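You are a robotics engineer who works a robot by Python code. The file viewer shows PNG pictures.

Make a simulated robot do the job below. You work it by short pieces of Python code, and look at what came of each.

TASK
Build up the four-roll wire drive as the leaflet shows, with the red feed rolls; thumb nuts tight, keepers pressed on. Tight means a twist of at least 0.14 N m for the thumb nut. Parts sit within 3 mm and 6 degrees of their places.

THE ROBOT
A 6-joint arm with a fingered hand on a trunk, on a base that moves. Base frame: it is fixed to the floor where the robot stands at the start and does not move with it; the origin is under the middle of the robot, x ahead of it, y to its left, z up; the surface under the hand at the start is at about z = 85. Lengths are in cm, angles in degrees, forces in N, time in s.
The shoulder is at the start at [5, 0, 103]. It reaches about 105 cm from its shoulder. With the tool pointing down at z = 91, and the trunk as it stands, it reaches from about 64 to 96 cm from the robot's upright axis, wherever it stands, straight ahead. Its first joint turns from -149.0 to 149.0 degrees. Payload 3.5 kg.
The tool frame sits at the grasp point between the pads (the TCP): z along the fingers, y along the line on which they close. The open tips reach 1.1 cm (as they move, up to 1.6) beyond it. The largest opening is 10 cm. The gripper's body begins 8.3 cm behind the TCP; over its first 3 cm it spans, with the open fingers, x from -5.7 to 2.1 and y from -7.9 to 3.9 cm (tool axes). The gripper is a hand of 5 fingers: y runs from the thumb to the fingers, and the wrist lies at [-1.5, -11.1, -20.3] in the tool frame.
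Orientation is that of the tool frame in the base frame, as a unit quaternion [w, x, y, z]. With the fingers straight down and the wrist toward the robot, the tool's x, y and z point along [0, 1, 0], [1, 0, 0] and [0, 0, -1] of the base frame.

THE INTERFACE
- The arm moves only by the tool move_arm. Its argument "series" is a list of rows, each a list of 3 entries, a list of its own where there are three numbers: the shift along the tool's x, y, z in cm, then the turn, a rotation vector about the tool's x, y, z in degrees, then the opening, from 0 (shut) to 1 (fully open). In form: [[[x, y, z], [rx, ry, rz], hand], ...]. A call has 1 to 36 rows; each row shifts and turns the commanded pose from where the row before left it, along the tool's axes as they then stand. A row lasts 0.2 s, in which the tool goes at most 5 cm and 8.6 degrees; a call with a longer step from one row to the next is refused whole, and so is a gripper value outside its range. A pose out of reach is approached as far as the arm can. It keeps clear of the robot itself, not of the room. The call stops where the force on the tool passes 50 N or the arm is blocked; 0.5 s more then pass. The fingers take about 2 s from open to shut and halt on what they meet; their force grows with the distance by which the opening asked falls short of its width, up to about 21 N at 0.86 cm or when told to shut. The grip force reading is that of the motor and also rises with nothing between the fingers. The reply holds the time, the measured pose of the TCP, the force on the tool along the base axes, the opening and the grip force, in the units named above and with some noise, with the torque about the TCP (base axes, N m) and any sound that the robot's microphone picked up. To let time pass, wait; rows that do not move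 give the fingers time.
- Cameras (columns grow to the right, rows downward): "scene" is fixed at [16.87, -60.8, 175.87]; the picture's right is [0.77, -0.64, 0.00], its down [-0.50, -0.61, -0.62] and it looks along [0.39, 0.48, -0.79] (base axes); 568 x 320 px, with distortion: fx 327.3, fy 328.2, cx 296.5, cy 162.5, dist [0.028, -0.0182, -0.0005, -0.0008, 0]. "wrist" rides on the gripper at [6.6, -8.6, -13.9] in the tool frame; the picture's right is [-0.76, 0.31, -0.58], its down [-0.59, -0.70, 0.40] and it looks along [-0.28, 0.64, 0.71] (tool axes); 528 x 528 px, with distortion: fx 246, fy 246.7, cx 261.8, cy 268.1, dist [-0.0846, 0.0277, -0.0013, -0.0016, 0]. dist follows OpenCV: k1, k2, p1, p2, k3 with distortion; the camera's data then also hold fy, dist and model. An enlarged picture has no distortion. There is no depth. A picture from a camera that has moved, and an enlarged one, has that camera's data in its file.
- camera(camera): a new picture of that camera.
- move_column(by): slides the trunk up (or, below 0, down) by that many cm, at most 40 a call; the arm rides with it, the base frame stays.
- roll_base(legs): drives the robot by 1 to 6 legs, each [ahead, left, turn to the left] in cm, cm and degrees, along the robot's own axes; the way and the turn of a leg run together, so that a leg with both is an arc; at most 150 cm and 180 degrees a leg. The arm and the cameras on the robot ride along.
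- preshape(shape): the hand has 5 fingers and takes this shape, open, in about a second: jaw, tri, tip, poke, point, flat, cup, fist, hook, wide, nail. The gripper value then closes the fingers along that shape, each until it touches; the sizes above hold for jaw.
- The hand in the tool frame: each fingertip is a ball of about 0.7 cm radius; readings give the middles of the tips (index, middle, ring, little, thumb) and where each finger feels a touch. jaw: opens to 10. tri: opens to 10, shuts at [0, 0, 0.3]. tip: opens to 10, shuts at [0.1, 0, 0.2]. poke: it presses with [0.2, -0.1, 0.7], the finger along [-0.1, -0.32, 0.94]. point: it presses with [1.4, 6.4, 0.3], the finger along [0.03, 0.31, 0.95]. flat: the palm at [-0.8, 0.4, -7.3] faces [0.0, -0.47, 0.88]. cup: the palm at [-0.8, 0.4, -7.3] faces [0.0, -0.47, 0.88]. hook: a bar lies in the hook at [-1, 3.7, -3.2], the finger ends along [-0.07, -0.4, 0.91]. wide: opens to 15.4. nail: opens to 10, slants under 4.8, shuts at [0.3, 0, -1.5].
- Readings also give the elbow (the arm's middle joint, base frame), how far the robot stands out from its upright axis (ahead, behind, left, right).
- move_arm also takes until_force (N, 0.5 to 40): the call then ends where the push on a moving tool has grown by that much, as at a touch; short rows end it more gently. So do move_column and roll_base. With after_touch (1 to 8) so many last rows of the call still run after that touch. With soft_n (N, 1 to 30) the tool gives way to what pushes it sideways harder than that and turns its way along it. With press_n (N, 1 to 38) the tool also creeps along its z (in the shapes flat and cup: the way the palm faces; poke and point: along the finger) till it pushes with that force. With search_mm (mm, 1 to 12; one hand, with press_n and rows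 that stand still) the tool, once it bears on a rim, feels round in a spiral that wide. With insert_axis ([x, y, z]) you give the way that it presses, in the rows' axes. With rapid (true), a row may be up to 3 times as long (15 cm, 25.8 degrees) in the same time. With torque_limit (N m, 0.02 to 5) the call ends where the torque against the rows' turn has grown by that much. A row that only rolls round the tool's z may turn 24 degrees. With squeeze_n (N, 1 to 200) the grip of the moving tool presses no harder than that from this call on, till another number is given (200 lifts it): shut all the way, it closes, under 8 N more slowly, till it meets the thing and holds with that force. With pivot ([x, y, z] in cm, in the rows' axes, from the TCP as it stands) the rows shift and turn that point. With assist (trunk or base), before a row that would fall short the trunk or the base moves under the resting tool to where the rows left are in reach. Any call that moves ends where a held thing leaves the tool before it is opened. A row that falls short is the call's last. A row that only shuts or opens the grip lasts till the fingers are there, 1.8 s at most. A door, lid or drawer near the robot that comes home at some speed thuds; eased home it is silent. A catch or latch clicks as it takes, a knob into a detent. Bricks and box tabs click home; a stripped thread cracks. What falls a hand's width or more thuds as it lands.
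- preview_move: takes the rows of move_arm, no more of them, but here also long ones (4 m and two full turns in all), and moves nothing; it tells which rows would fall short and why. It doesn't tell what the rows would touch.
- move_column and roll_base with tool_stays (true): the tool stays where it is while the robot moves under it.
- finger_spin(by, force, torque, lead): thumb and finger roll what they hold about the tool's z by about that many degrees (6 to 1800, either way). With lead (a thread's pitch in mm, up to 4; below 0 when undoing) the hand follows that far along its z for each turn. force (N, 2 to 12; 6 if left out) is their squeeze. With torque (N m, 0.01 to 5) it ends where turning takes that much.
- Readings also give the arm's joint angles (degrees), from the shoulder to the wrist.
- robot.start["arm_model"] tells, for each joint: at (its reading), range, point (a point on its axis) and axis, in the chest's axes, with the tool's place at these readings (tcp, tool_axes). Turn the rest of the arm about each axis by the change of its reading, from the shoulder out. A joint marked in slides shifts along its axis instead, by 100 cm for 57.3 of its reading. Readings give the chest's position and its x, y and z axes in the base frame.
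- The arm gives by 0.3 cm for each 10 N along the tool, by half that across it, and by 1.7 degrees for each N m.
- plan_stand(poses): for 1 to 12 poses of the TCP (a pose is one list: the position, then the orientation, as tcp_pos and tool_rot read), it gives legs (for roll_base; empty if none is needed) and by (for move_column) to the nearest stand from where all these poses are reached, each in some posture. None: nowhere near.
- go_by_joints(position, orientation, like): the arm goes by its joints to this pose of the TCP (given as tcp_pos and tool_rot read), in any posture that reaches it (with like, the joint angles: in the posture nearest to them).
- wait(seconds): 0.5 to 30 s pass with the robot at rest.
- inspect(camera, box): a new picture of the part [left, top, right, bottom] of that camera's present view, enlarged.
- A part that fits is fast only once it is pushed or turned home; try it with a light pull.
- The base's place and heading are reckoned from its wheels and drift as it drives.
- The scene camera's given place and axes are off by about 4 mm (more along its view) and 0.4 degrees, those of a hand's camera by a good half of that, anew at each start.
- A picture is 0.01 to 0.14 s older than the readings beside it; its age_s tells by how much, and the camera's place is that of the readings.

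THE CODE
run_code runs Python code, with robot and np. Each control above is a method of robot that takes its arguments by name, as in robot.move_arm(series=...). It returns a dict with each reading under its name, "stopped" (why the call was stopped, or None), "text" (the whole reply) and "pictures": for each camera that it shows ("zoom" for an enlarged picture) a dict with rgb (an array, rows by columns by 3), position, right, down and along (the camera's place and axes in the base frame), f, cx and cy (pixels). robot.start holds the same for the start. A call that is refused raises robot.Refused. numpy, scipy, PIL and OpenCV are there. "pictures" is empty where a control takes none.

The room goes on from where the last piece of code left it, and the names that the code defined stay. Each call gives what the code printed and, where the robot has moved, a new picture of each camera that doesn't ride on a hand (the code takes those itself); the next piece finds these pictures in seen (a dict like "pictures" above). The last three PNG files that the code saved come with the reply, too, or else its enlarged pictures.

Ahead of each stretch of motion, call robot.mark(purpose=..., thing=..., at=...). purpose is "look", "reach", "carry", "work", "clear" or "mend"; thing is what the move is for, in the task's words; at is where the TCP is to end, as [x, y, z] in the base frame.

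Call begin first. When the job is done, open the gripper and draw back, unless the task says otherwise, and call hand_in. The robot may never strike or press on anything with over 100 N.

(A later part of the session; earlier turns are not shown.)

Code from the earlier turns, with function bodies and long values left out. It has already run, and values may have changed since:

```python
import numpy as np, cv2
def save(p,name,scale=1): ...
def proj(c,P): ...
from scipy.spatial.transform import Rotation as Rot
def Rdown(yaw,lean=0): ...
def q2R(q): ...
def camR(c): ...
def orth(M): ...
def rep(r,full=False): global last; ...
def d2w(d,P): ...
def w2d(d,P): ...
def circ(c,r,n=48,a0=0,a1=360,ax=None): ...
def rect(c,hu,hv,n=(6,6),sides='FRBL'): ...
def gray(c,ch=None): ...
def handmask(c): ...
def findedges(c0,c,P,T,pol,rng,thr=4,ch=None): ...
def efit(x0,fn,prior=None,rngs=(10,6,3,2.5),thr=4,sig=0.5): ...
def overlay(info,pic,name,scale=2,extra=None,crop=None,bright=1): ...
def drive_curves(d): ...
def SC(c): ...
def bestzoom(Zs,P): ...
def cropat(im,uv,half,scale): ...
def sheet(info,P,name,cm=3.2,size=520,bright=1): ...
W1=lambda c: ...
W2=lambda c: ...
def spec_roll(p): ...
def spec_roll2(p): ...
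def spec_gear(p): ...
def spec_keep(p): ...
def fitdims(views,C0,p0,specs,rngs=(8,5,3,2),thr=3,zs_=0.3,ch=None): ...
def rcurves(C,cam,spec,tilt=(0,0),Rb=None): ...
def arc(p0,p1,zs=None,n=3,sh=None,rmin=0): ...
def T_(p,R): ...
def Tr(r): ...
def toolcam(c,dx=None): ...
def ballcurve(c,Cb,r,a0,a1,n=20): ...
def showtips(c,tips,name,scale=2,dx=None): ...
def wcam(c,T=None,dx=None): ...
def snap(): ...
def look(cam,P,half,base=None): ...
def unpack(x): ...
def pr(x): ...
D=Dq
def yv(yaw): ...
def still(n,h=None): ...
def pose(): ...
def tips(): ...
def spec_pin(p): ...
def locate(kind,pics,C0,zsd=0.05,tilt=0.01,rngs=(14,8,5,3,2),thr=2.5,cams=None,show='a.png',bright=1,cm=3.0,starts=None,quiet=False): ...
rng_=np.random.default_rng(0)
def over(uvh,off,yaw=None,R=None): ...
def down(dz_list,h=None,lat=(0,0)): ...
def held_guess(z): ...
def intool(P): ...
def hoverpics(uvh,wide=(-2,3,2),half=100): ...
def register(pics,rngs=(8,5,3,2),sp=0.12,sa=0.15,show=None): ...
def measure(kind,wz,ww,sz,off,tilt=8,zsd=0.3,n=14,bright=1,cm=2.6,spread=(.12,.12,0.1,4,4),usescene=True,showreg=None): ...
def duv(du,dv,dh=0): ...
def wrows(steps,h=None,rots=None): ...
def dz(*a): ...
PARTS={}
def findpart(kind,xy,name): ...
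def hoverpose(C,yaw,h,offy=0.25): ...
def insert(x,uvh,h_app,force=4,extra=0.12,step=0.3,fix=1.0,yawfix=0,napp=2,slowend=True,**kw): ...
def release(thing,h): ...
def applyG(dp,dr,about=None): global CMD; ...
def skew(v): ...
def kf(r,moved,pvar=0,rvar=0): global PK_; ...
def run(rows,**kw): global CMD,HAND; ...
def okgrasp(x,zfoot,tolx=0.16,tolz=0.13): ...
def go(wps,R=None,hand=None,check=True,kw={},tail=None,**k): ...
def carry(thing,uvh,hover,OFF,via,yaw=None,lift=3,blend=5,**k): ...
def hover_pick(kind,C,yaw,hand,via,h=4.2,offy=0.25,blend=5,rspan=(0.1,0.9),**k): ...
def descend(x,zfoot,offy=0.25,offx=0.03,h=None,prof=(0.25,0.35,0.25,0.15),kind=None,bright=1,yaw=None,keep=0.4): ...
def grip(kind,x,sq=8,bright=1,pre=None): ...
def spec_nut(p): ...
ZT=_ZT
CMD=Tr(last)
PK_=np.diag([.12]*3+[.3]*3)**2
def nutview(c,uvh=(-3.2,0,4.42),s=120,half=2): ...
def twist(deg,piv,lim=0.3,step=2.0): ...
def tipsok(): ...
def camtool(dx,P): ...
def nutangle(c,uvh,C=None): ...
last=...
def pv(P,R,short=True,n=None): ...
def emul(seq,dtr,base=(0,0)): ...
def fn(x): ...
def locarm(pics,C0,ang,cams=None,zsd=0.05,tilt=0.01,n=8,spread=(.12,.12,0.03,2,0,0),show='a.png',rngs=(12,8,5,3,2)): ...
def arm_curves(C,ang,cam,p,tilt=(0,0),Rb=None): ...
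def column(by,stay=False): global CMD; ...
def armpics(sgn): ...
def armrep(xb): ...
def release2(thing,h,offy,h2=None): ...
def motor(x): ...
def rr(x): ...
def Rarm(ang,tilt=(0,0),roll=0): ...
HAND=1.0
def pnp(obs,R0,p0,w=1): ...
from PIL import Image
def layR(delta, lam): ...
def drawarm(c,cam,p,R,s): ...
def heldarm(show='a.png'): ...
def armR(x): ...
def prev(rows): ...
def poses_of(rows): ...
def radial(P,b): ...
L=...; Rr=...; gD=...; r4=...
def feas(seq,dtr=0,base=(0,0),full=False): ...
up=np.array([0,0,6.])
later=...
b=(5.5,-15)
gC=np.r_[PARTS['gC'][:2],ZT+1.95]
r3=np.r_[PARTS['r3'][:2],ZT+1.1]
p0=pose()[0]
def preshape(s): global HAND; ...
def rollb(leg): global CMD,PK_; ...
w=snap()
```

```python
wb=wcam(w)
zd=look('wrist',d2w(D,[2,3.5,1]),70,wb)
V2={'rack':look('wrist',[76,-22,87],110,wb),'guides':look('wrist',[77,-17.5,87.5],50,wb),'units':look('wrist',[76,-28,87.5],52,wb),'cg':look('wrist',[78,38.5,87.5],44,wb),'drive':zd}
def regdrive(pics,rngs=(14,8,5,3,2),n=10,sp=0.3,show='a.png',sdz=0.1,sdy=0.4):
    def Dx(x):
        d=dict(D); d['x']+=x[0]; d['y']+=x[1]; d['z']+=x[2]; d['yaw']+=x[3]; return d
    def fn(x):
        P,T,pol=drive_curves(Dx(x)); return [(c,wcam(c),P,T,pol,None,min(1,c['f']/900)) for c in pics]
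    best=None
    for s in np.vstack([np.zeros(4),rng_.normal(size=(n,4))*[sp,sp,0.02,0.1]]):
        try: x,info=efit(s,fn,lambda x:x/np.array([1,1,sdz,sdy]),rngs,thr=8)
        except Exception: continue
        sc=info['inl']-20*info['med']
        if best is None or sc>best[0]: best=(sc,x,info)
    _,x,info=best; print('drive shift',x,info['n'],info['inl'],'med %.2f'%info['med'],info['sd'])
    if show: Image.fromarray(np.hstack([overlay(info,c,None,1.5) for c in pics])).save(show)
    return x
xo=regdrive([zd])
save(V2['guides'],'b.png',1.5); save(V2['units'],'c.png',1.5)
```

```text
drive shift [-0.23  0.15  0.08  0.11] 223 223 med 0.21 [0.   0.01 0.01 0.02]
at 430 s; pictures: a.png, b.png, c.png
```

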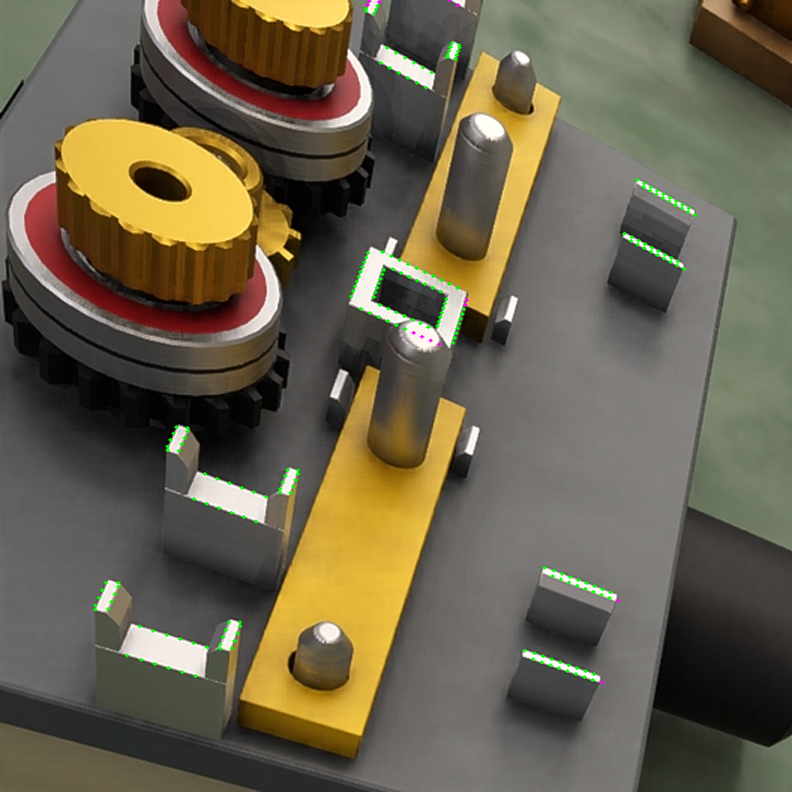

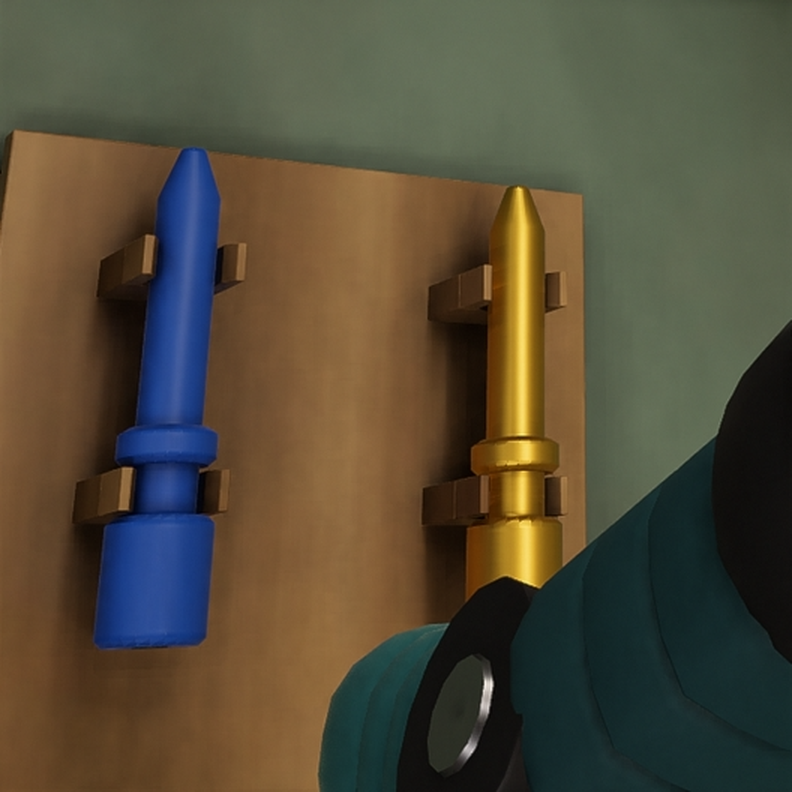

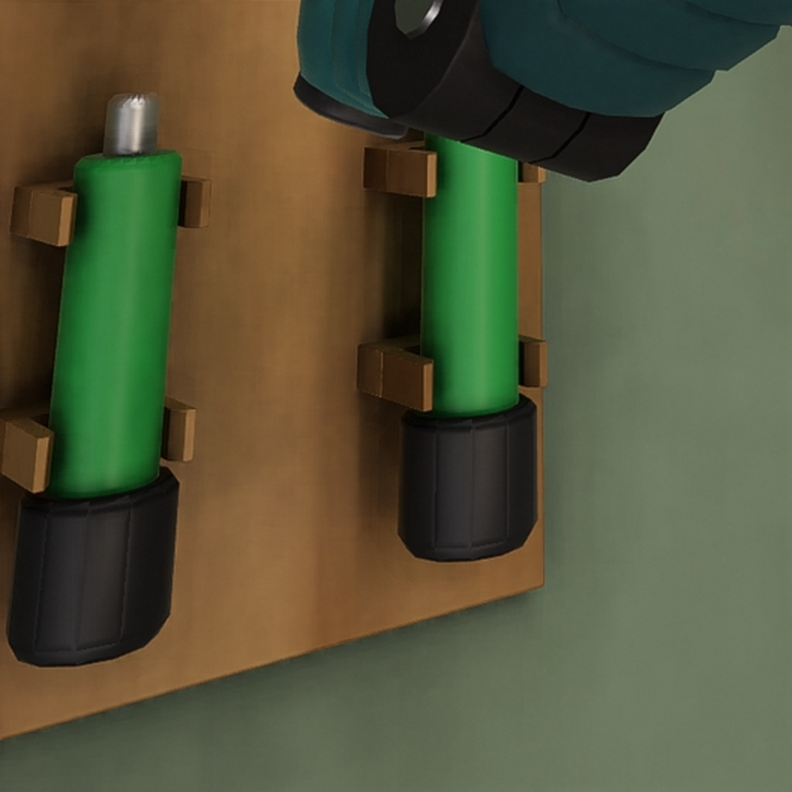

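```python
dx=register([zd],sp=0.3); cd=wcam(zd,dx=dx)
xr,info=locarm([zd],d2w(D,[3.2,3.8,0]),-100,cams=[cd],zsd=0.01,spread=(.08,.08,0,1,0,0)); armrep(xr)
xl,info=locarm([zd],d2w(D,[-3.2,3.8,0]),80,cams=[cd],zsd=0.01,spread=(.08,.08,0,1,0,0),show='b.png'); armrep(xl)
for k in ('PG','PR'): print(k,globals().get(k))
```

```text
reg [ 0.04  0.11 -0.03 -0.09 -0.03 -0.05] 123 123 med 0.16
arm [64.24  1.61 94.02] dir -100.50 tilt [ 0. -0.] n 150 150 med 0.18 sd [0.   0.01 0.01 0.04 0.01 0.01]
axle foot [3.17 3.61 0.01] hole foot [8.77 3.56 0.01]
arm [65.31  8.03 94.01] dir 79.32 tilt [-0. -0.] n 158 158 med 0.15 sd [0.   0.01 0.01 0.04 0.01 0.01]
axle foot [-3.34  3.54 -0.  ] hole foot [-8.94  3.6  -0.  ]
PG {'rb': np.float64(0.5412269765791402), 'h': 1.98, 'rh': np.float64(0.8944575547042362), 'hd': 0.82, 'rr': np.float64(1.7839596391648243), 'rt': np.float64(0.7342729063829008)}
PR {'ro': np.float64(1.5868601411822436), 'ri': np.float64(1.145710300490944), 'h': 1.23, 'R': 1.85}
at 430 s; pictures: a.png, b.png
```

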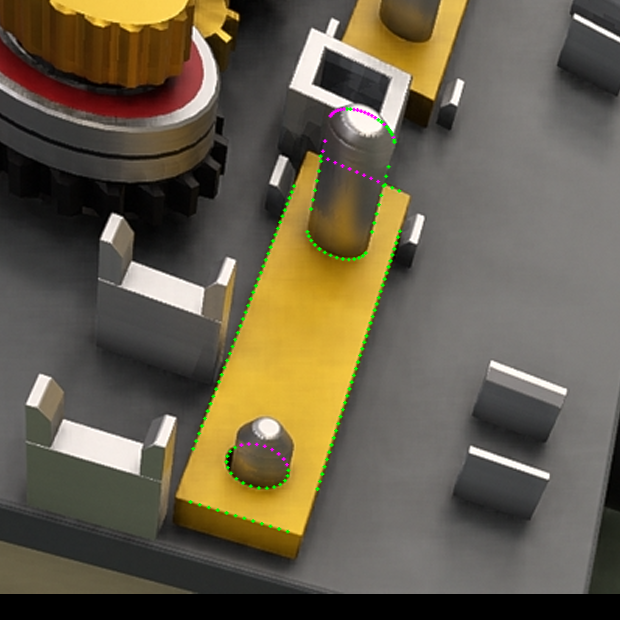

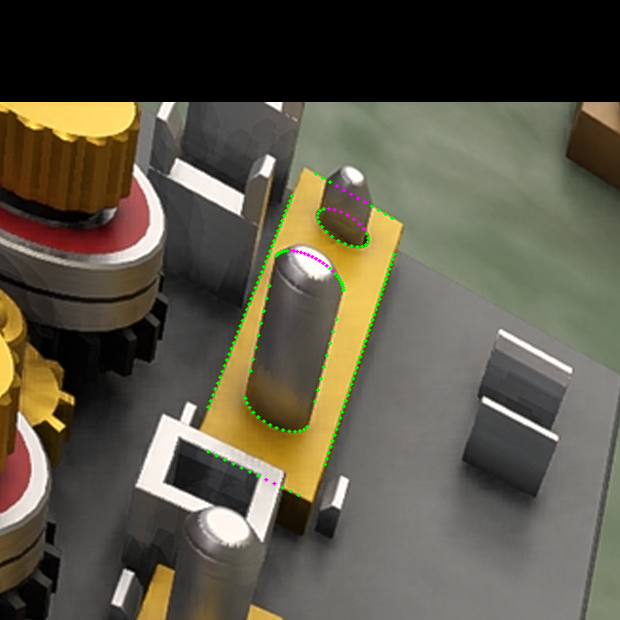

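```python
BIAS=np.zeros(3)
def Tr(r): return T_(np.array(r['tcp_pos'],float)-BIAS,q2R(r['tool_rot']))
def addbias(b,pics=()):
    global BIAS,CMD
    b=np.array(b,float); BIAS=BIAS+b; CMD=CMD.copy(); CMD[:3,3]-=b
    for c in pics: c['T']=c['T'].copy(); c['T'][:3,3]-=b
addbias([-0.22,0.14,0],list(V2.values()))
dx=register([zd]); cd=wcam(zd,dx=dx)
xr,info=locarm([zd],d2w(D,[3.2,3.8,0]),-100,cams=[cd],zsd=0.01,spread=(.08,.08,0,1,0,0),show=None); armrep(xr)
xl,info=locarm([zd],d2w(D,[-3.2,3.8,0]),80,cams=[cd],zsd=0.01,spread=(.08,.08,0,1,0,0),show=None); armrep(xl)
# front gear: tooth tip radius against the roll
im=np.ascontiguousarray(cv2.resize(np.asarray(zd['rgb']).astype(np.uint8),None,fx=2,fy=2,interpolation=cv2.INTER_CUBIC)); im=(255*(im/255.)**0.6).astype(np.uint8)
for r_,h_,col in ((1.85,2.85,(0,255,0)),(1.85,1.63,(0,255,0)),(1.78,1.62,(255,0,255)),(2.0,1.62,(0,255,255))):
    for a in np.arange(0,360,4):
        uv=(proj(cd,d2w(D,[3.2+r_*np.cos(np.radians(a)),r_*np.sin(np.radians(a)),h_]))+0.5)*2-0.5; cv2.circle(im,tuple(int(round(v)) for v in uv),1,col,-1)
Image.fromarray(im[100:650,0:550]).resize((1100,1100)).save('a.png')
```

```text
reg [ 0.05 -0.04 -0.1  -0.24  0.   -0.11] 228 227 med 0.22
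arm [64.45  1.56 94.03] dir -100.56 tilt [ 0. -0.] n 148 147 med 0.12 sd [0.   0.01 0.01 0.04 0.01 0.01]
axle foot [3.18 3.82 0.01] hole foot [8.78 3.77 0.01]
arm [65.53  7.99 94.01] dir 79.25 tilt [-0. -0.] n 157 157 med 0.11 sd [0.   0.01 0.01 0.04 0.01 0.01]
axle foot [-3.34  3.76 -0.  ] hole foot [-8.94  3.83 -0.  ]
at 430 s; pictures: a.png
```

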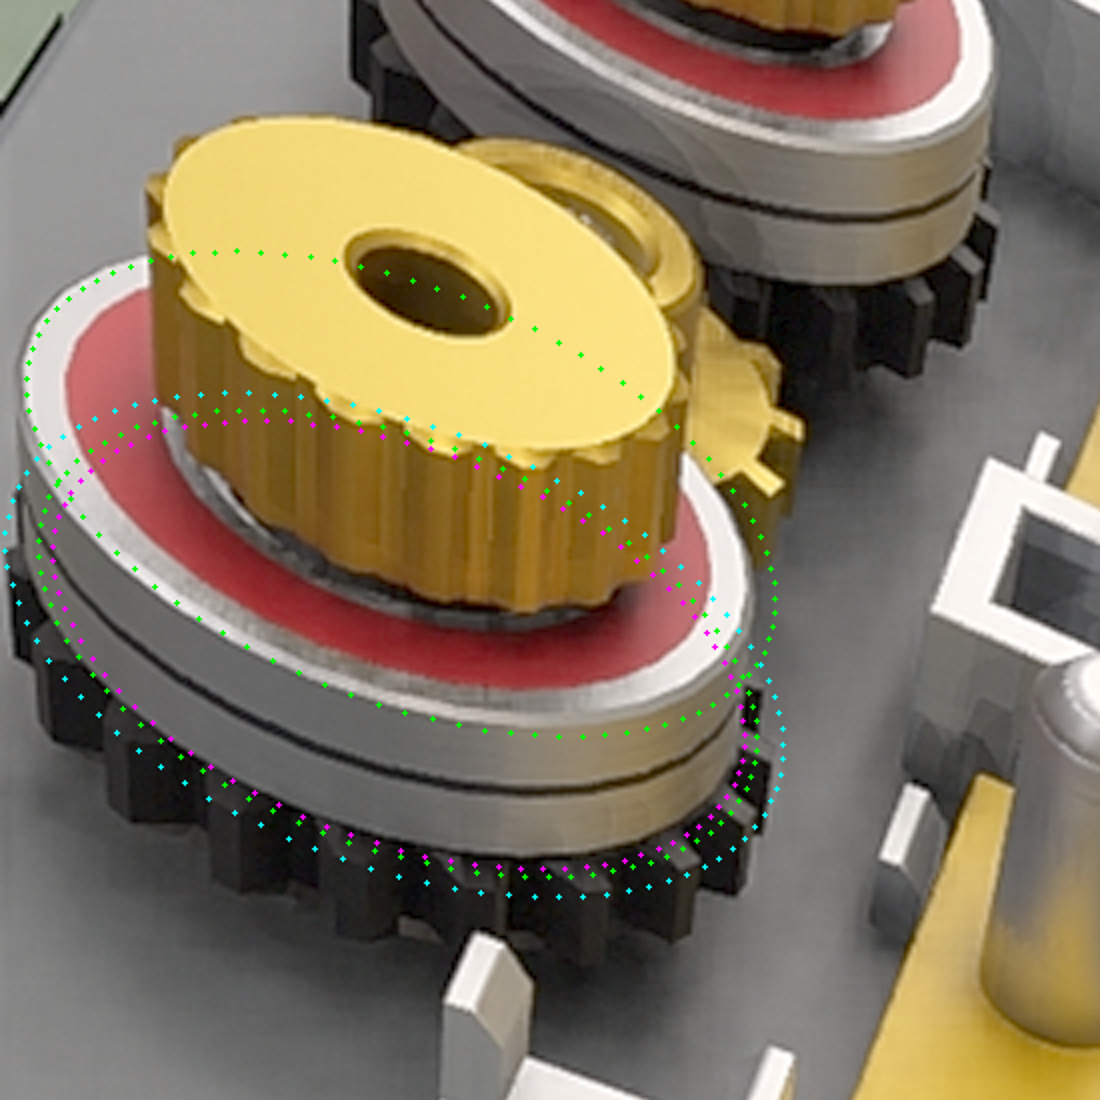

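```python
wb=wcam(snap()); zl=look('wrist',d2w(D,[-5,3.8,1]),44,wb)
dx=register([zl,zd]); cl=wcam(zl,dx=dx)
im=np.ascontiguousarray(cv2.resize(np.asarray(zl['rgb']).astype(np.uint8),None,fx=2,fy=2,interpolation=cv2.INTER_CUBIC)); im=(255*(im/255.)**0.7).astype(np.uint8)
def dot(im,cam,P,s,col=(255,0,255),r=2):
    uv=(proj(cam,P)+0.5)*s-0.5
    for q in np.atleast_2d(uv): cv2.circle(im,tuple(int(round(v)) for v in q),r,col,-1)
for q in [[-3.2-x,3.8+y,z] for x in (-1.81,6.69) for y in (-.9,.9) for z in (0,.8)]+[[-3.2,3.8,3.68],[-8.8,3.8,1.93],[3.2,3.8,3.68]]: dot(im,cl,d2w(D,q),2,(0,255,0),3)
Image.fromarray(im).save('a.png')
xl,info=locarm([zl],d2w(D,[-3.2,3.8,0]),80,cams=[cl],zsd=0.3,tilt=2,spread=(.08,.08,0.05,1,0.3,0.3),show=None); armrep(xl)
```

```text
reg [ 0.05 -0.03 -0.1  -0.23  0.   -0.11] 376 373 med 0.24
arm [65.53  7.92 94.07] dir 79.30 tilt [-0.33 -0.33] n 155 149 med 0.18 sd [0.01 0.03 0.02 0.03 0.08 0.09]
axle foot [-3.27  3.78  0.05] hole foot [-8.87  3.84  0.03]
at 430 s; pictures: a.png
```

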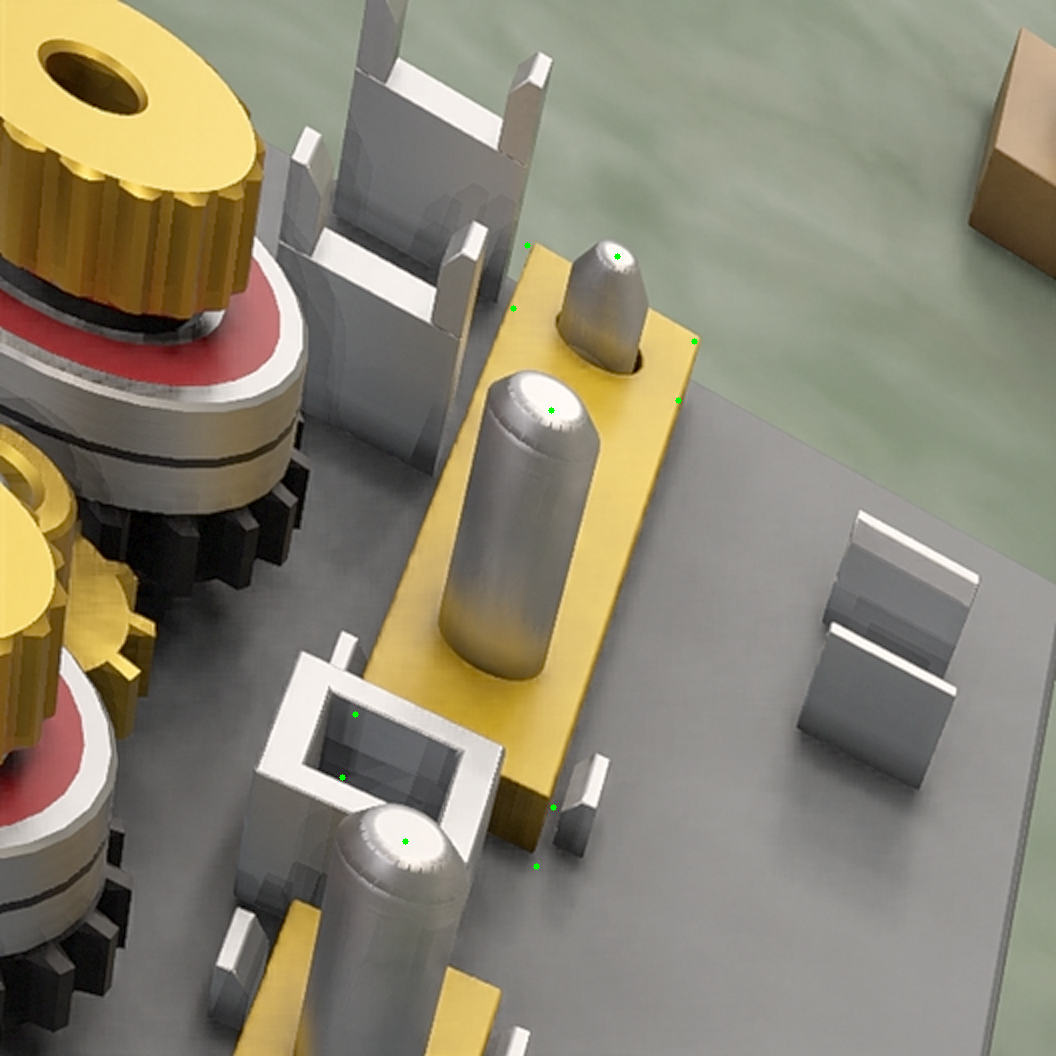

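```python
C=PARTS['gC']; robot.mark(purpose='reach',thing='black gear',at=hoverpose(C,-60,1.95,0.2).tolist())
x,c=hover_pick('gear',C,-60,0.32,[[77,-42,99]],h=4.2,offy=0.2,rspan=(0.0,0.88))
```

```text
t435.4 tcp [ 78.52 -51.17  89.4 ] yaw -60.0 z_ax [0.002, 0.001, -1.0] F [ 0.3 -0.3 -0.6] w 3.41 gf 0.0 stop: None
   > joints allow a turn about the tool's z of: [80.0, -140.0]
   read-cmd [-0.04 -0.28  0.18] [ 0.03 -0.11  0.02]
tips [0.02, 2.35, 0.43] [-0.92, -1.18, -3.26] [-0.03, -2.43, 0.28]
gear [ 78.83 -51.31  85.01] tilt [-0. -0.] n 108 108 of 125 med 0.17 sd [0.   0.01 0.01 0.01 0.01]
in tool [0.07 0.04 4.39]
at 435 s; pictures: scene, a.png
```

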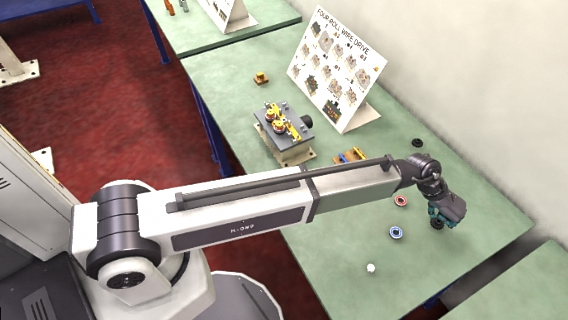

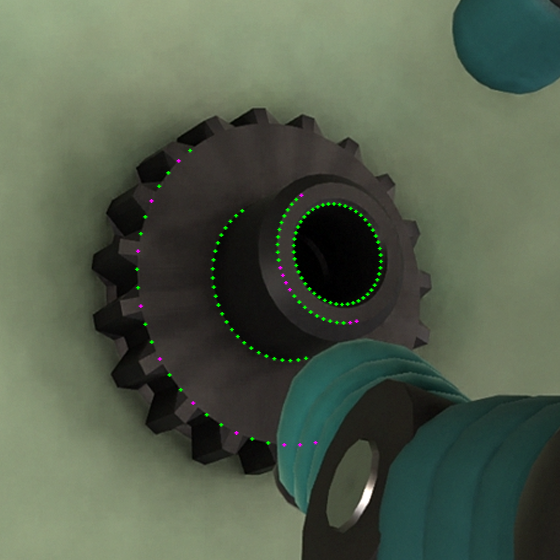

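```python
x=descend(x,1.95,offy=0.2,kind='gear',bright=1.6)
print(okgrasp(x,1.95))
if okgrasp(x,1.95): OFF=grip('gear',x,sq=8,bright=1.6)
```

```text
t436.4 tcp [ 78.72 -50.93  87.01] yaw -60.0 z_ax [0.002, 0.001, -1.0] F [-0.5 -0.7 -0.8] w 3.41 gf 0.2 stop: None
   > joints allow a turn about the tool's z of: [80.0, -140.0]
   read-cmd [0.23 0.03 0.1 ] [ 0.03 -0.11  0.06]
gear [ 78.99 -51.21  85.11] tilt [-0. -0.] n 87 87 of 125 med 0.14 sd [0.   0.01 0.01 0.01 0.01]
part in tool [-0.03  0.15  1.9 ]
True
t439.2 tcp [ 78.51 -50.99  86.99] yaw -60.0 z_ax [0.002, 0.001, -1.0] F [ 0.2 -0.5  2.2] w 1.39 gf 8.1 stop: None
   > mean force: [0.19, -0.1, 0.66]
   > touch: [[0.24, 0.98, 0.39], -, -, -, [0.12, -0.93, 0.4]]
   > joints allow a turn about the tool's z of: [80.0, -140.0]
   read-cmd [-0.07 -0.04  0.04] [ 0.04 -0.05  0.  ]
tips [0.1, 1.51, 0.33] [-0.78, -1.76, -4.62] [0.01, -1.24, 0.19]
gear [ 78.89 -51.31  85.06] tilt [-0.82 -0.65] n 73 73 of 125 med 0.10 sd [0.01 0.01 0.01 0.2  0.19]
in tool [0.04 0.24 1.93]
at 439 s; pictures: scene, a.png, b.png
```

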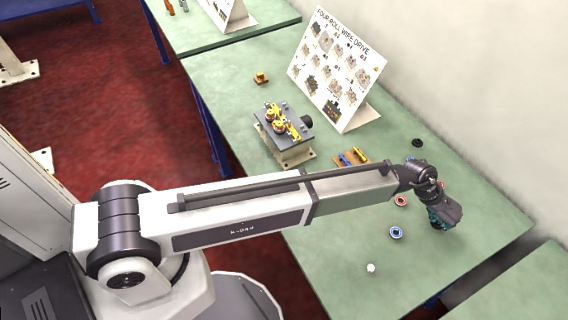

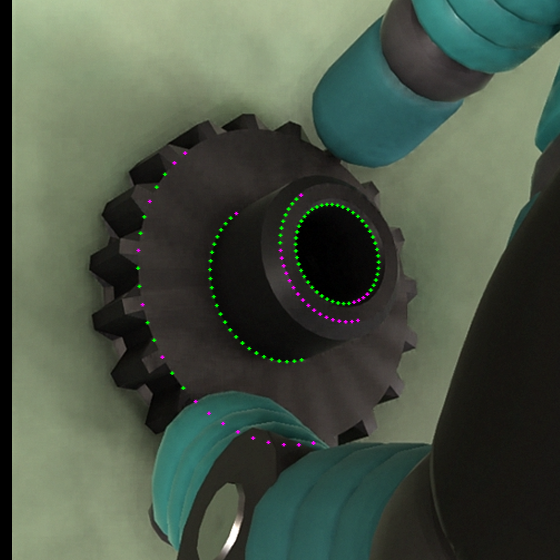

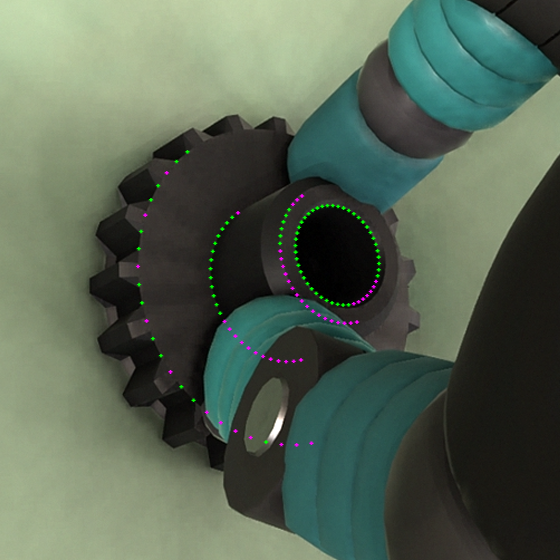

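```python
AX={'R':[3.18,3.82],'L':[-3.24,3.79]}
uvh=AX['R']+[0.8]
carry('black gear',uvh,4.55,OFF,[[72,-27,101.5]],yaw=-60,lift=4)
wz,ww,sz=hoverpics([uvh[0],uvh[1],5],wide=(3,4,2),half=130)
x=measure('gear',wz,ww,sz,OFF,bright=1.6,showreg='b.png')
```

```text
t444.5 tcp [ 64.19   1.75 100.44] yaw -60.1 z_ax [-0.001, 0.004, -1.0] F [ 0.7 -0.9 -0.5] w 1.34 gf 8.5 stop: None
   > touch: [[0.07, 1.03, 0.29], -, -, -, [0.01, -0.65, 0.16]]
   > joints allow a turn about the tool's z of: [40.0, -50.0]
   read-cmd [ 0.11 -0.13 -0.05] [ 0.22  0.06 -0.09]
tips [0.1, 1.51, 0.33] [-0.79, -1.57, -4.9] [0.01, -1.24, 0.19]
reg [ 0.12  0.14 -0.1   0.03 -0.16  0.06] 193 193 med 0.16
gear [64.39  1.32 98.39] tilt [-2.6  -0.22] n 97 93 of 250 med 0.27 sd [0.02 0.01 0.01 0.3  0.45]
drive frame [3.42 3.8  4.37]  in tool [-0.17  0.25  2.05]
at 445 s; pictures: scene, b.png, a.png
```

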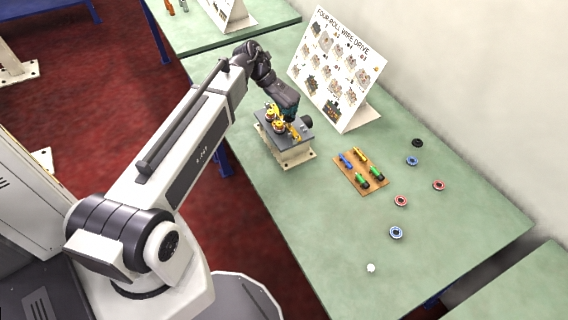

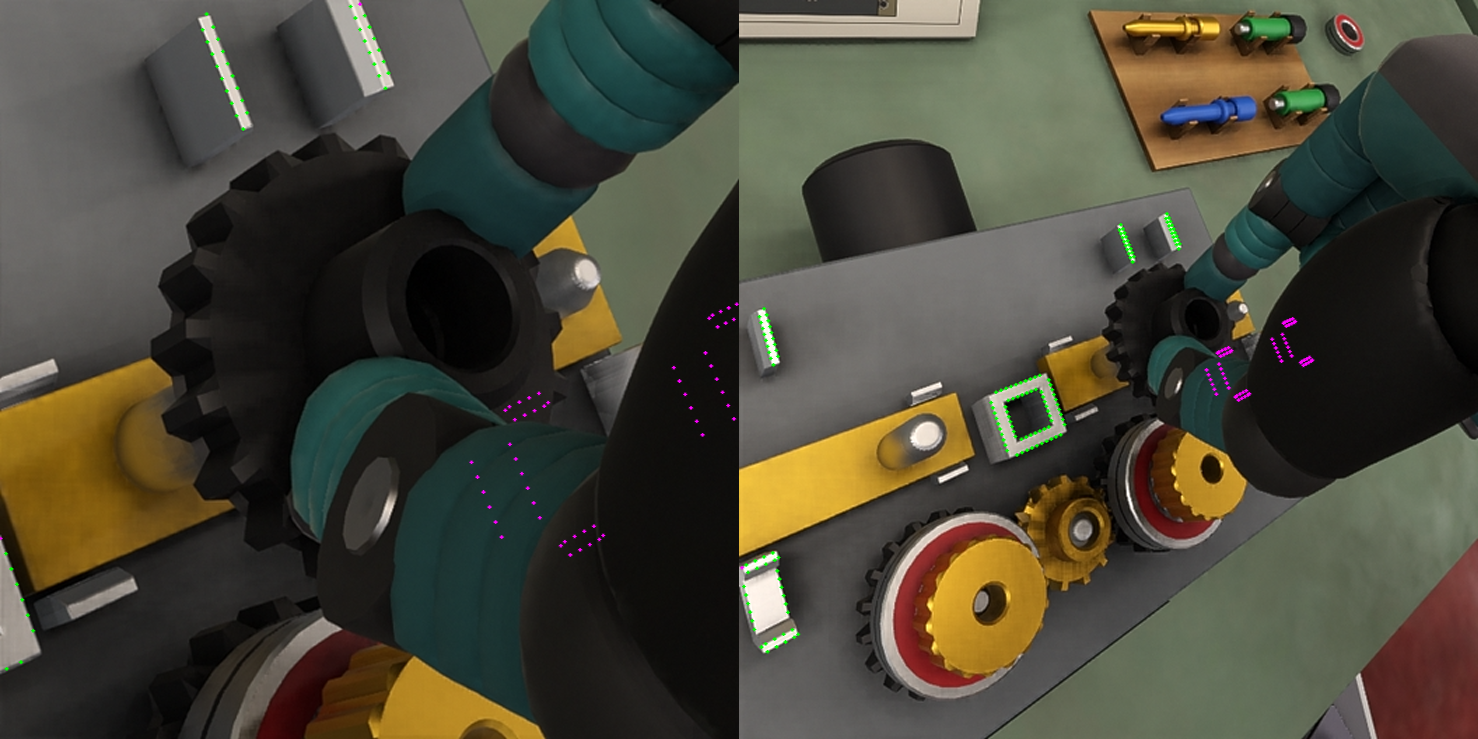

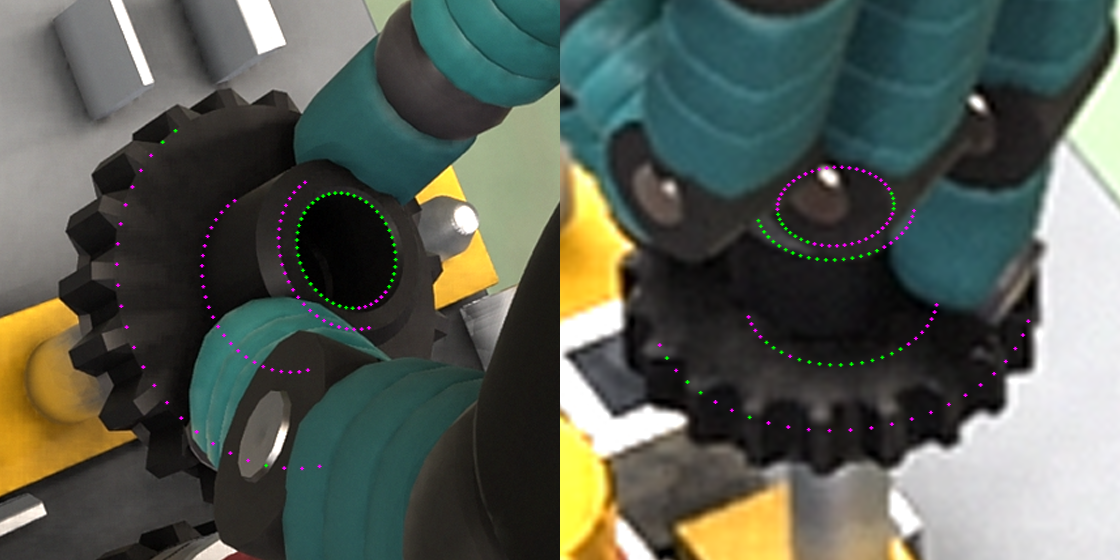

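```python
def avglook(cam,P,half,n=4,gain=1.0):
    base=wcam(snap()) if cam=='wrist' else None
    L=[look(cam,P,half,base) for i in range(n)]
    c=dict(L[0]); c['rgb']=np.clip(np.mean([np.asarray(l['rgb'],float) for l in L],0)*gain,0,255).astype(np.uint8); return c
Cg=(Tr(last)@np.r_[OFF,1])[:3]
wg=avglook('wrist',Cg+[0,0,1],44,4,3.0); sg=avglook('scene',Cg,24,4,2.0)
dx=register([wz,ww]); cg_=wcam(wg,dx=dx)
x,info=locate('gear',[wg],Cg,zsd=0.15,tilt=6,cams=[cg_],starts=np.vstack([np.zeros(5),rng_.normal(size=(14,5))*[.12,.12,0.1,3,3]]),thr=2,show=None)
print('drive',w2d(D,x[:3]))
im=np.ascontiguousarray(cv2.resize(np.asarray(sg['rgb']).astype(np.uint8),None,fx=2,fy=2,interpolation=cv2.INTER_CUBIC))
P,_,_=rcurves(x[:3],SC(sg),[('near',2.0,0.0,1,100),('near',1.78,0.82,1,100),('near',0.89,0.82,1,90)],x[3:5]); dot(im,SC(sg),P,2,(0,255,0),1)
P,_,_=rcurves(d2w(D,uvh),SC(sg),[('side',0.5,(0,2.5),1),('near',0.5,0,1,90)]); dot(im,SC(sg),P,2,(255,0,255),1)
Image.fromarray(im).save('b.png'); sheet(info,None,'a.png',3,800,1)
```

```text
reg [ 0.12  0.14 -0.1   0.03 -0.16  0.06] 193 193 med 0.16
gear [64.38  1.5  98.57] tilt [-1.36  0.28] n 69 68 of 125 med 0.16 sd [0.01 0.02 0.02 0.25 0.29]
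drive [3.24 3.76 4.55]
at 445 s; pictures: b.png, a.png
```

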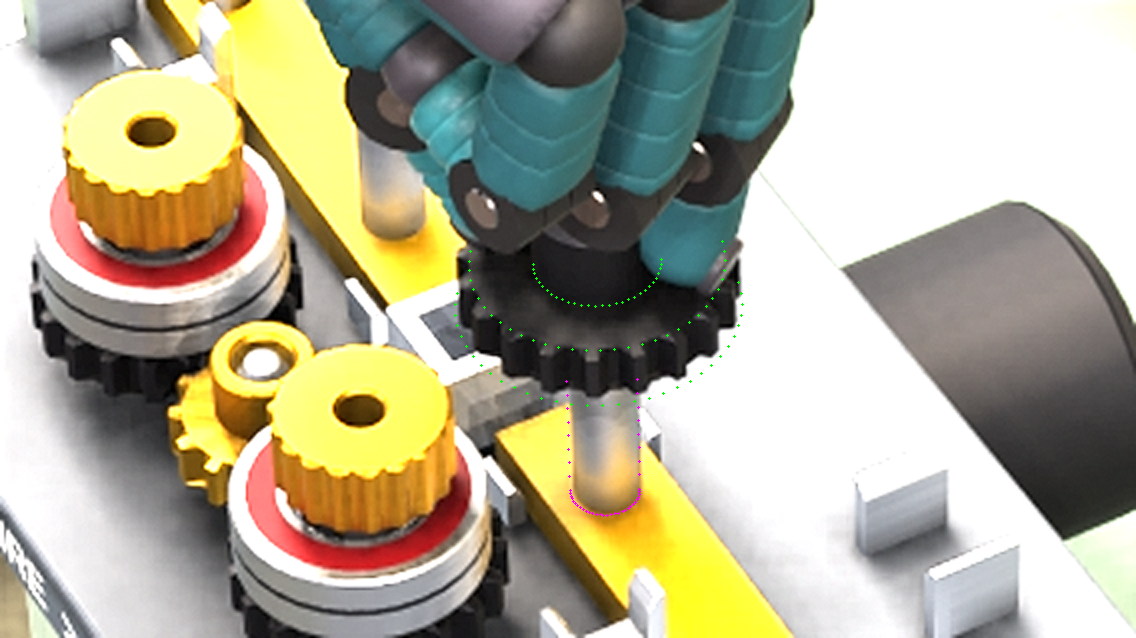

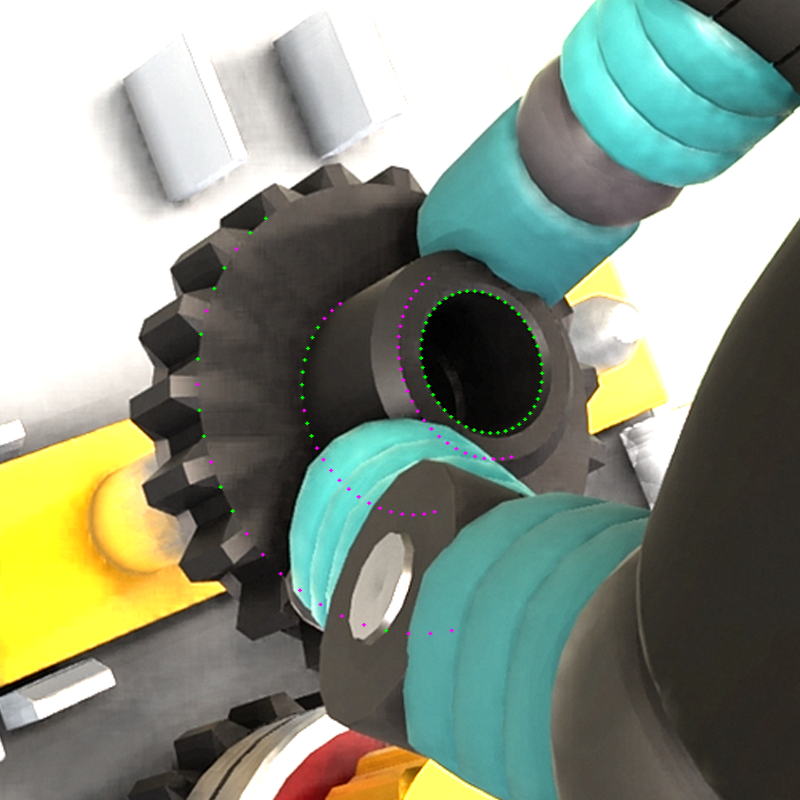

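```python
x[:3]=d2w(D,[3.19,3.76,4.61])
insert(x,[3.18,3.84,0.8],4.1,force=4,napp=2,step=0.3,extra=0.25)
wz,ww,sz=hoverpics([uvh[0],uvh[1],2],wide=(3,4,2),half=130)
save(wz,'a.png',1.4); save(sz,'b.png',1.8)
```

```text
t448.2 tcp [64.4   1.9  96.65] yaw -60.1 z_ax [0.006, 0.018, -1.0] F [-0.5  0.3  1.8] w 1.36 gf 8.6 stop: stopped in row 16: the force on the tool changed by as much as was asked; the commanded pose now lies on the row's line, as far along as the tool got
   > touch: [[0.14, 1.11, 0.26], -, -, -, [-0.05, -0.69, 0.31]]
   > joints allow a turn about the tool's z of: [50.0, -50.0]
   > stopped in row 16: the force on the tool changed by as much as was asked; the commanded pose now lies on the row's line, as far along as the tool got
   read-cmd [0.2  0.1  0.21] [-0.35 -0.04 -0.06]
tips [0.1, 1.51, 0.33] [-0.79, -1.57, -4.9] [0.01, -1.24, 0.19]
foot now about h=0.82 (seat 0.80)
at 448 s; pictures: scene, a.png, b.png
```

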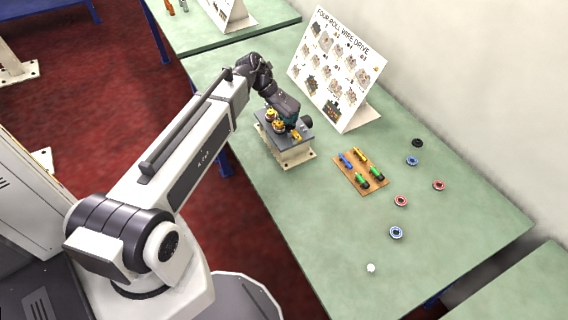

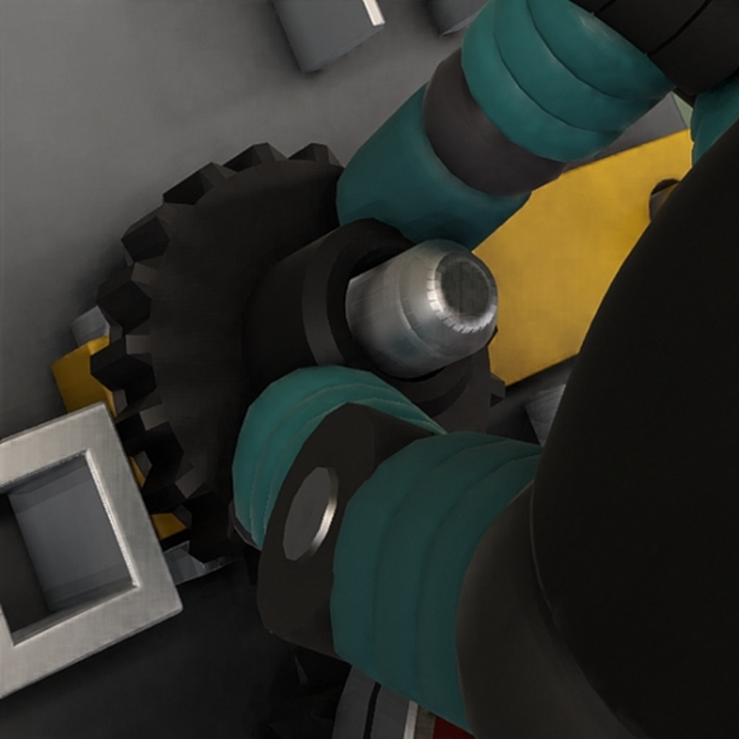

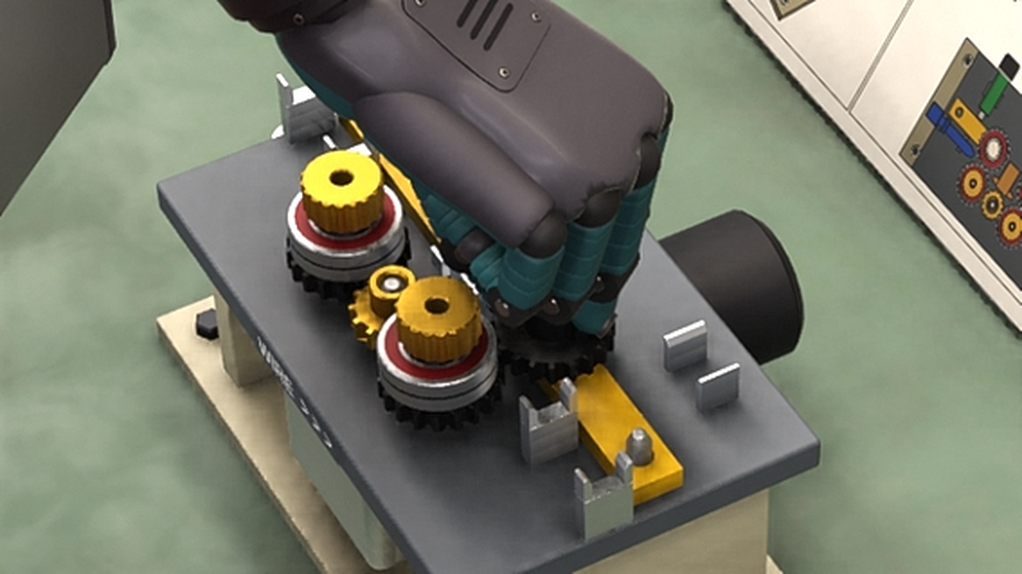

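```python
release2('black gear',0.29,0.1)
C=PARTS['gD']; robot.mark(purpose='reach',thing='black gear',at=hoverpose(C,-4,1.95,0.2).tolist())
p0=pose()[0]
x,c=hover_pick('gear',C,-4,0.32,[p0+[0,0,5],[76,-16,102],[96,-26.5,96]],h=4.2,offy=0.2,rspan=(0.12,0.88),blend=4)
```

```text
t450.6 tcp [64.49  1.86 96.69] yaw -60.0 z_ax [0.005, 0.02, -1.0] F [-1.  -1.3  1.8] w 2.99 gf 0.1 stop: None
   > touch: [-, -, -, -, [0.35, -2.39, 1.09]]
   > joints allow a turn about the tool's z of: [50.0, -50.0]
   read-cmd [0.17 0.11 0.04] [-0.2  -0.01  0.1 ]
tips [-0.02, 2.13, 0.42] [-0.77, -1.22, -3.2] [-0.04, -2.22, 0.25]
t455.3 tcp [100.21 -26.96  89.22] yaw -4.0 z_ax [0.0, 0.006, -1.0] F [0.1 0.  0. ] w 3.16 gf 0.0 stop: None
   > joints allow a turn about the tool's z of: [30.0, -10.0]
   read-cmd [ 0.06  0.12 -0.  ] [ 0.32 -0.01  0.03]
tips [-0.01, 2.28, 0.41] [-0.77, -1.22, -3.2] [0.03, -2.41, 0.3]
gear [100.44 -27.33  85.04] tilt [ 0. -0.] n 89 89 of 125 med 0.14 sd [0.01 0.01 0.02 0.01 0.01]
in tool [-0.25  0.03  4.18]
at 455 s; pictures: scene, a.png
```

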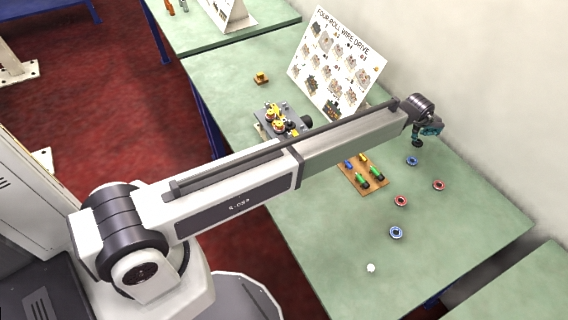

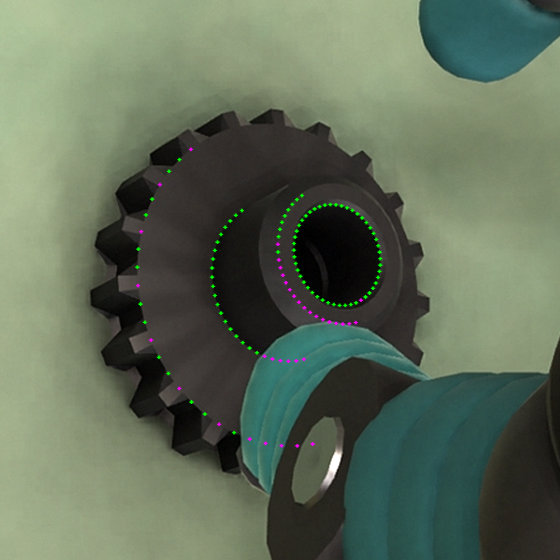

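```python
x=descend(x,1.95,offy=0.2,kind='gear',bright=1.6)
print(okgrasp(x,1.95))
if okgrasp(x,1.95): OFF=grip('gear',x,sq=8,bright=1.6)
```

```text
t456.4 tcp [ 99.93 -27.23  86.83] yaw -4.0 z_ax [-0.003, 0.006, -1.0] F [ 0.4 -0.7 -0.2] w 3.16 gf 0.0 stop: None
   > joints allow a turn about the tool's z of: [30.0, -10.0]
   read-cmd [-0.07  0.02 -0.15] [0.33 0.15 0.01]
gear [100.38 -27.3   84.89] tilt [0. 0.] n 90 90 of 125 med 0.09 sd [0.01 0.01 0.01 0.01 0.01]
part in tool [0.08 0.23 1.94]
True
t457.9 tcp [ 99.93 -27.23  86.87] yaw -4.0 z_ax [-0.003, 0.006, -1.0] F [ 0.2  0.1 -0.1] w 1.84 gf 8.0 stop: None
   > mean force: [-0.03, 0.05, 0.28]
   > touch: [[0.03, 0.94, 0.25], -, -, -, [0.07, -1.02, 0.41]]
   > joints allow a turn about the tool's z of: [30.0, -10.0]
   read-cmd [-0.06  0.01 -0.05] [0.29 0.12 0.01]
tips [0.04, 1.31, 0.4] [-0.79, -1.45, -3.76] [-0.03, -1.45, 0.25]
gear [100.22 -27.29  84.97] tilt [-1.43 -1.96] n 80 79 of 125 med 0.15 sd [0.01 0.01 0.01 0.18 0.23]
in tool [0.07 0.07 1.9 ]
at 458 s; pictures: scene, a.png, b.png
```

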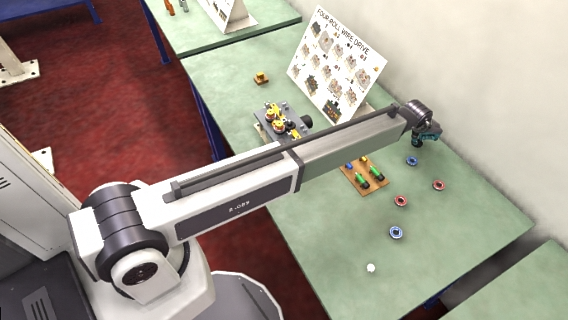

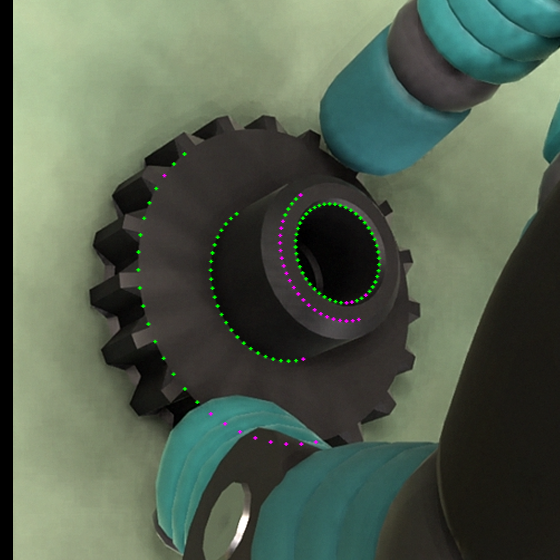

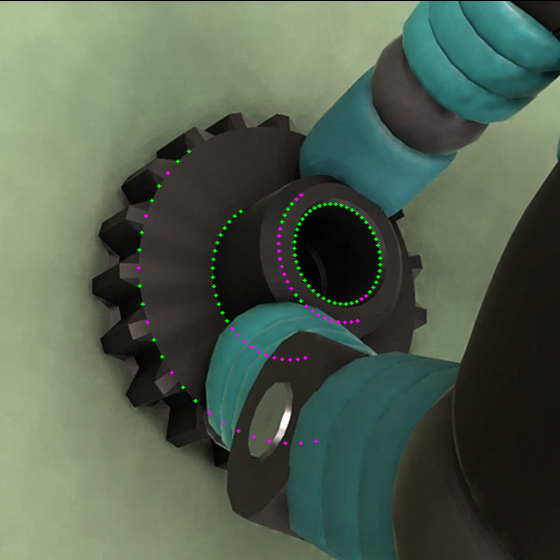

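```python
uvh=AX['L']+[0.8]
carry('black gear',uvh,4.55,OFF,[[82,-22,99],[70,-5,103.5]],yaw=40,lift=4)
def meas2(kind,uvh,OFF,wide,half=130,gain=3.0,zsd=0.1,tilt=6,thr=2,n=14):
    global wz,ww,sz,wg,dx
    wz,ww,sz=hoverpics([uvh[0],uvh[1],w2d(D,(Tr(last)@np.r_[OFF,1])[:3])[2]+0.5],wide=wide,half=half)
    Cg=(Tr(last)@np.r_[OFF,1])[:3]; wg=avglook('wrist',Cg+[0,0,1],44,3,gain)
    dx=register([wz,ww],sp=0.15)
    # the held part is found in the hand's frame, then moved with the camera's correction
    x,info=locate(kind,[wg],Cg,zsd=zsd*0.3,tilt=tilt,starts=np.vstack([np.zeros(5),rng_.normal(size=(n,5))*[.12,.12,0.03,3,3]]),thr=thr,show='a.png')
    c0=wcam(wg); c1=wcam(wg,dx=dx); R0=orth(camR(c0)); R1=orth(camR(c1)); G=R1@R0.T
    print('in tool',intool(x)); y=x.copy(); y[:3]=np.array(c1['position'])+G@(x[:3]-np.array(c0['position'])); y[3:5]+=np.degrees(Rot.from_matrix(G).as_rotvec())[:2]
    print('drive frame',w2d(D,y[:3]),'tilt',y[3:5]); return y
def scenecheck(x,spec,uvh,gain=1.6,name='b.png'):
    sg=avglook('scene',x[:3],24,3,gain)
    im=np.ascontiguousarray(cv2.resize(np.asarray(sg['rgb']).astype(np.uint8),None,fx=2,fy=2,interpolation=cv2.INTER_CUBIC))
    P,_,_=rcurves(x[:3],SC(sg),spec,x[3:5]); dot(im,SC(sg),P,2,(0,255,0),1)
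    P,_,_=rcurves(d2w(D,[uvh[0],uvh[1],0.8]),SC(sg),[('side',0.5,(0,2.6),1)]); dot(im,SC(sg),P,2,(255,0,255),1)
    Image.fromarray(im).save(name)
x=meas2('gear',uvh,OFF,(-3,4,2))
scenecheck(x,[('near',1.95,0.0,1,100),('near',1.78,0.82,1,100),('near',0.89,0.82,1,90)],uvh)
```

```text
t463.0 tcp [ 65.3    7.91 100.62] yaw 39.8 z_ax [-0.003, -0.001, -1.0] F [ 0.   0.2 -0.2] w 1.76 gf 8.3 stop: None
   > touch: [[0.03, 0.85, 0.31], -, -, -, [0.11, -0.85, 0.26]]
   > joints allow a turn about the tool's z of: [140.0, -110.0]
   read-cmd [-0.   -0.01  0.15] [-0.06  0.15 -0.16]
tips [0.04, 1.31, 0.4] [-0.78, -1.45, -4.9] [0.01, -1.46, 0.28]
reg [-0.04 -0.01 -0.04 -0.07 -0.09 -0.18] 237 237 med 0.13
gear [65.52  7.85 98.73] tilt [-0.51 -2.67] n 72 72 of 125 med 0.12 sd [0.01 0.01 0.01 0.22 0.22]
in tool [0.06 0.05 1.89]
drive frame [-3.18  3.71  4.71] tilt [-0.66 -2.6 ]
at 463 s; pictures: scene, a.png, b.png
```

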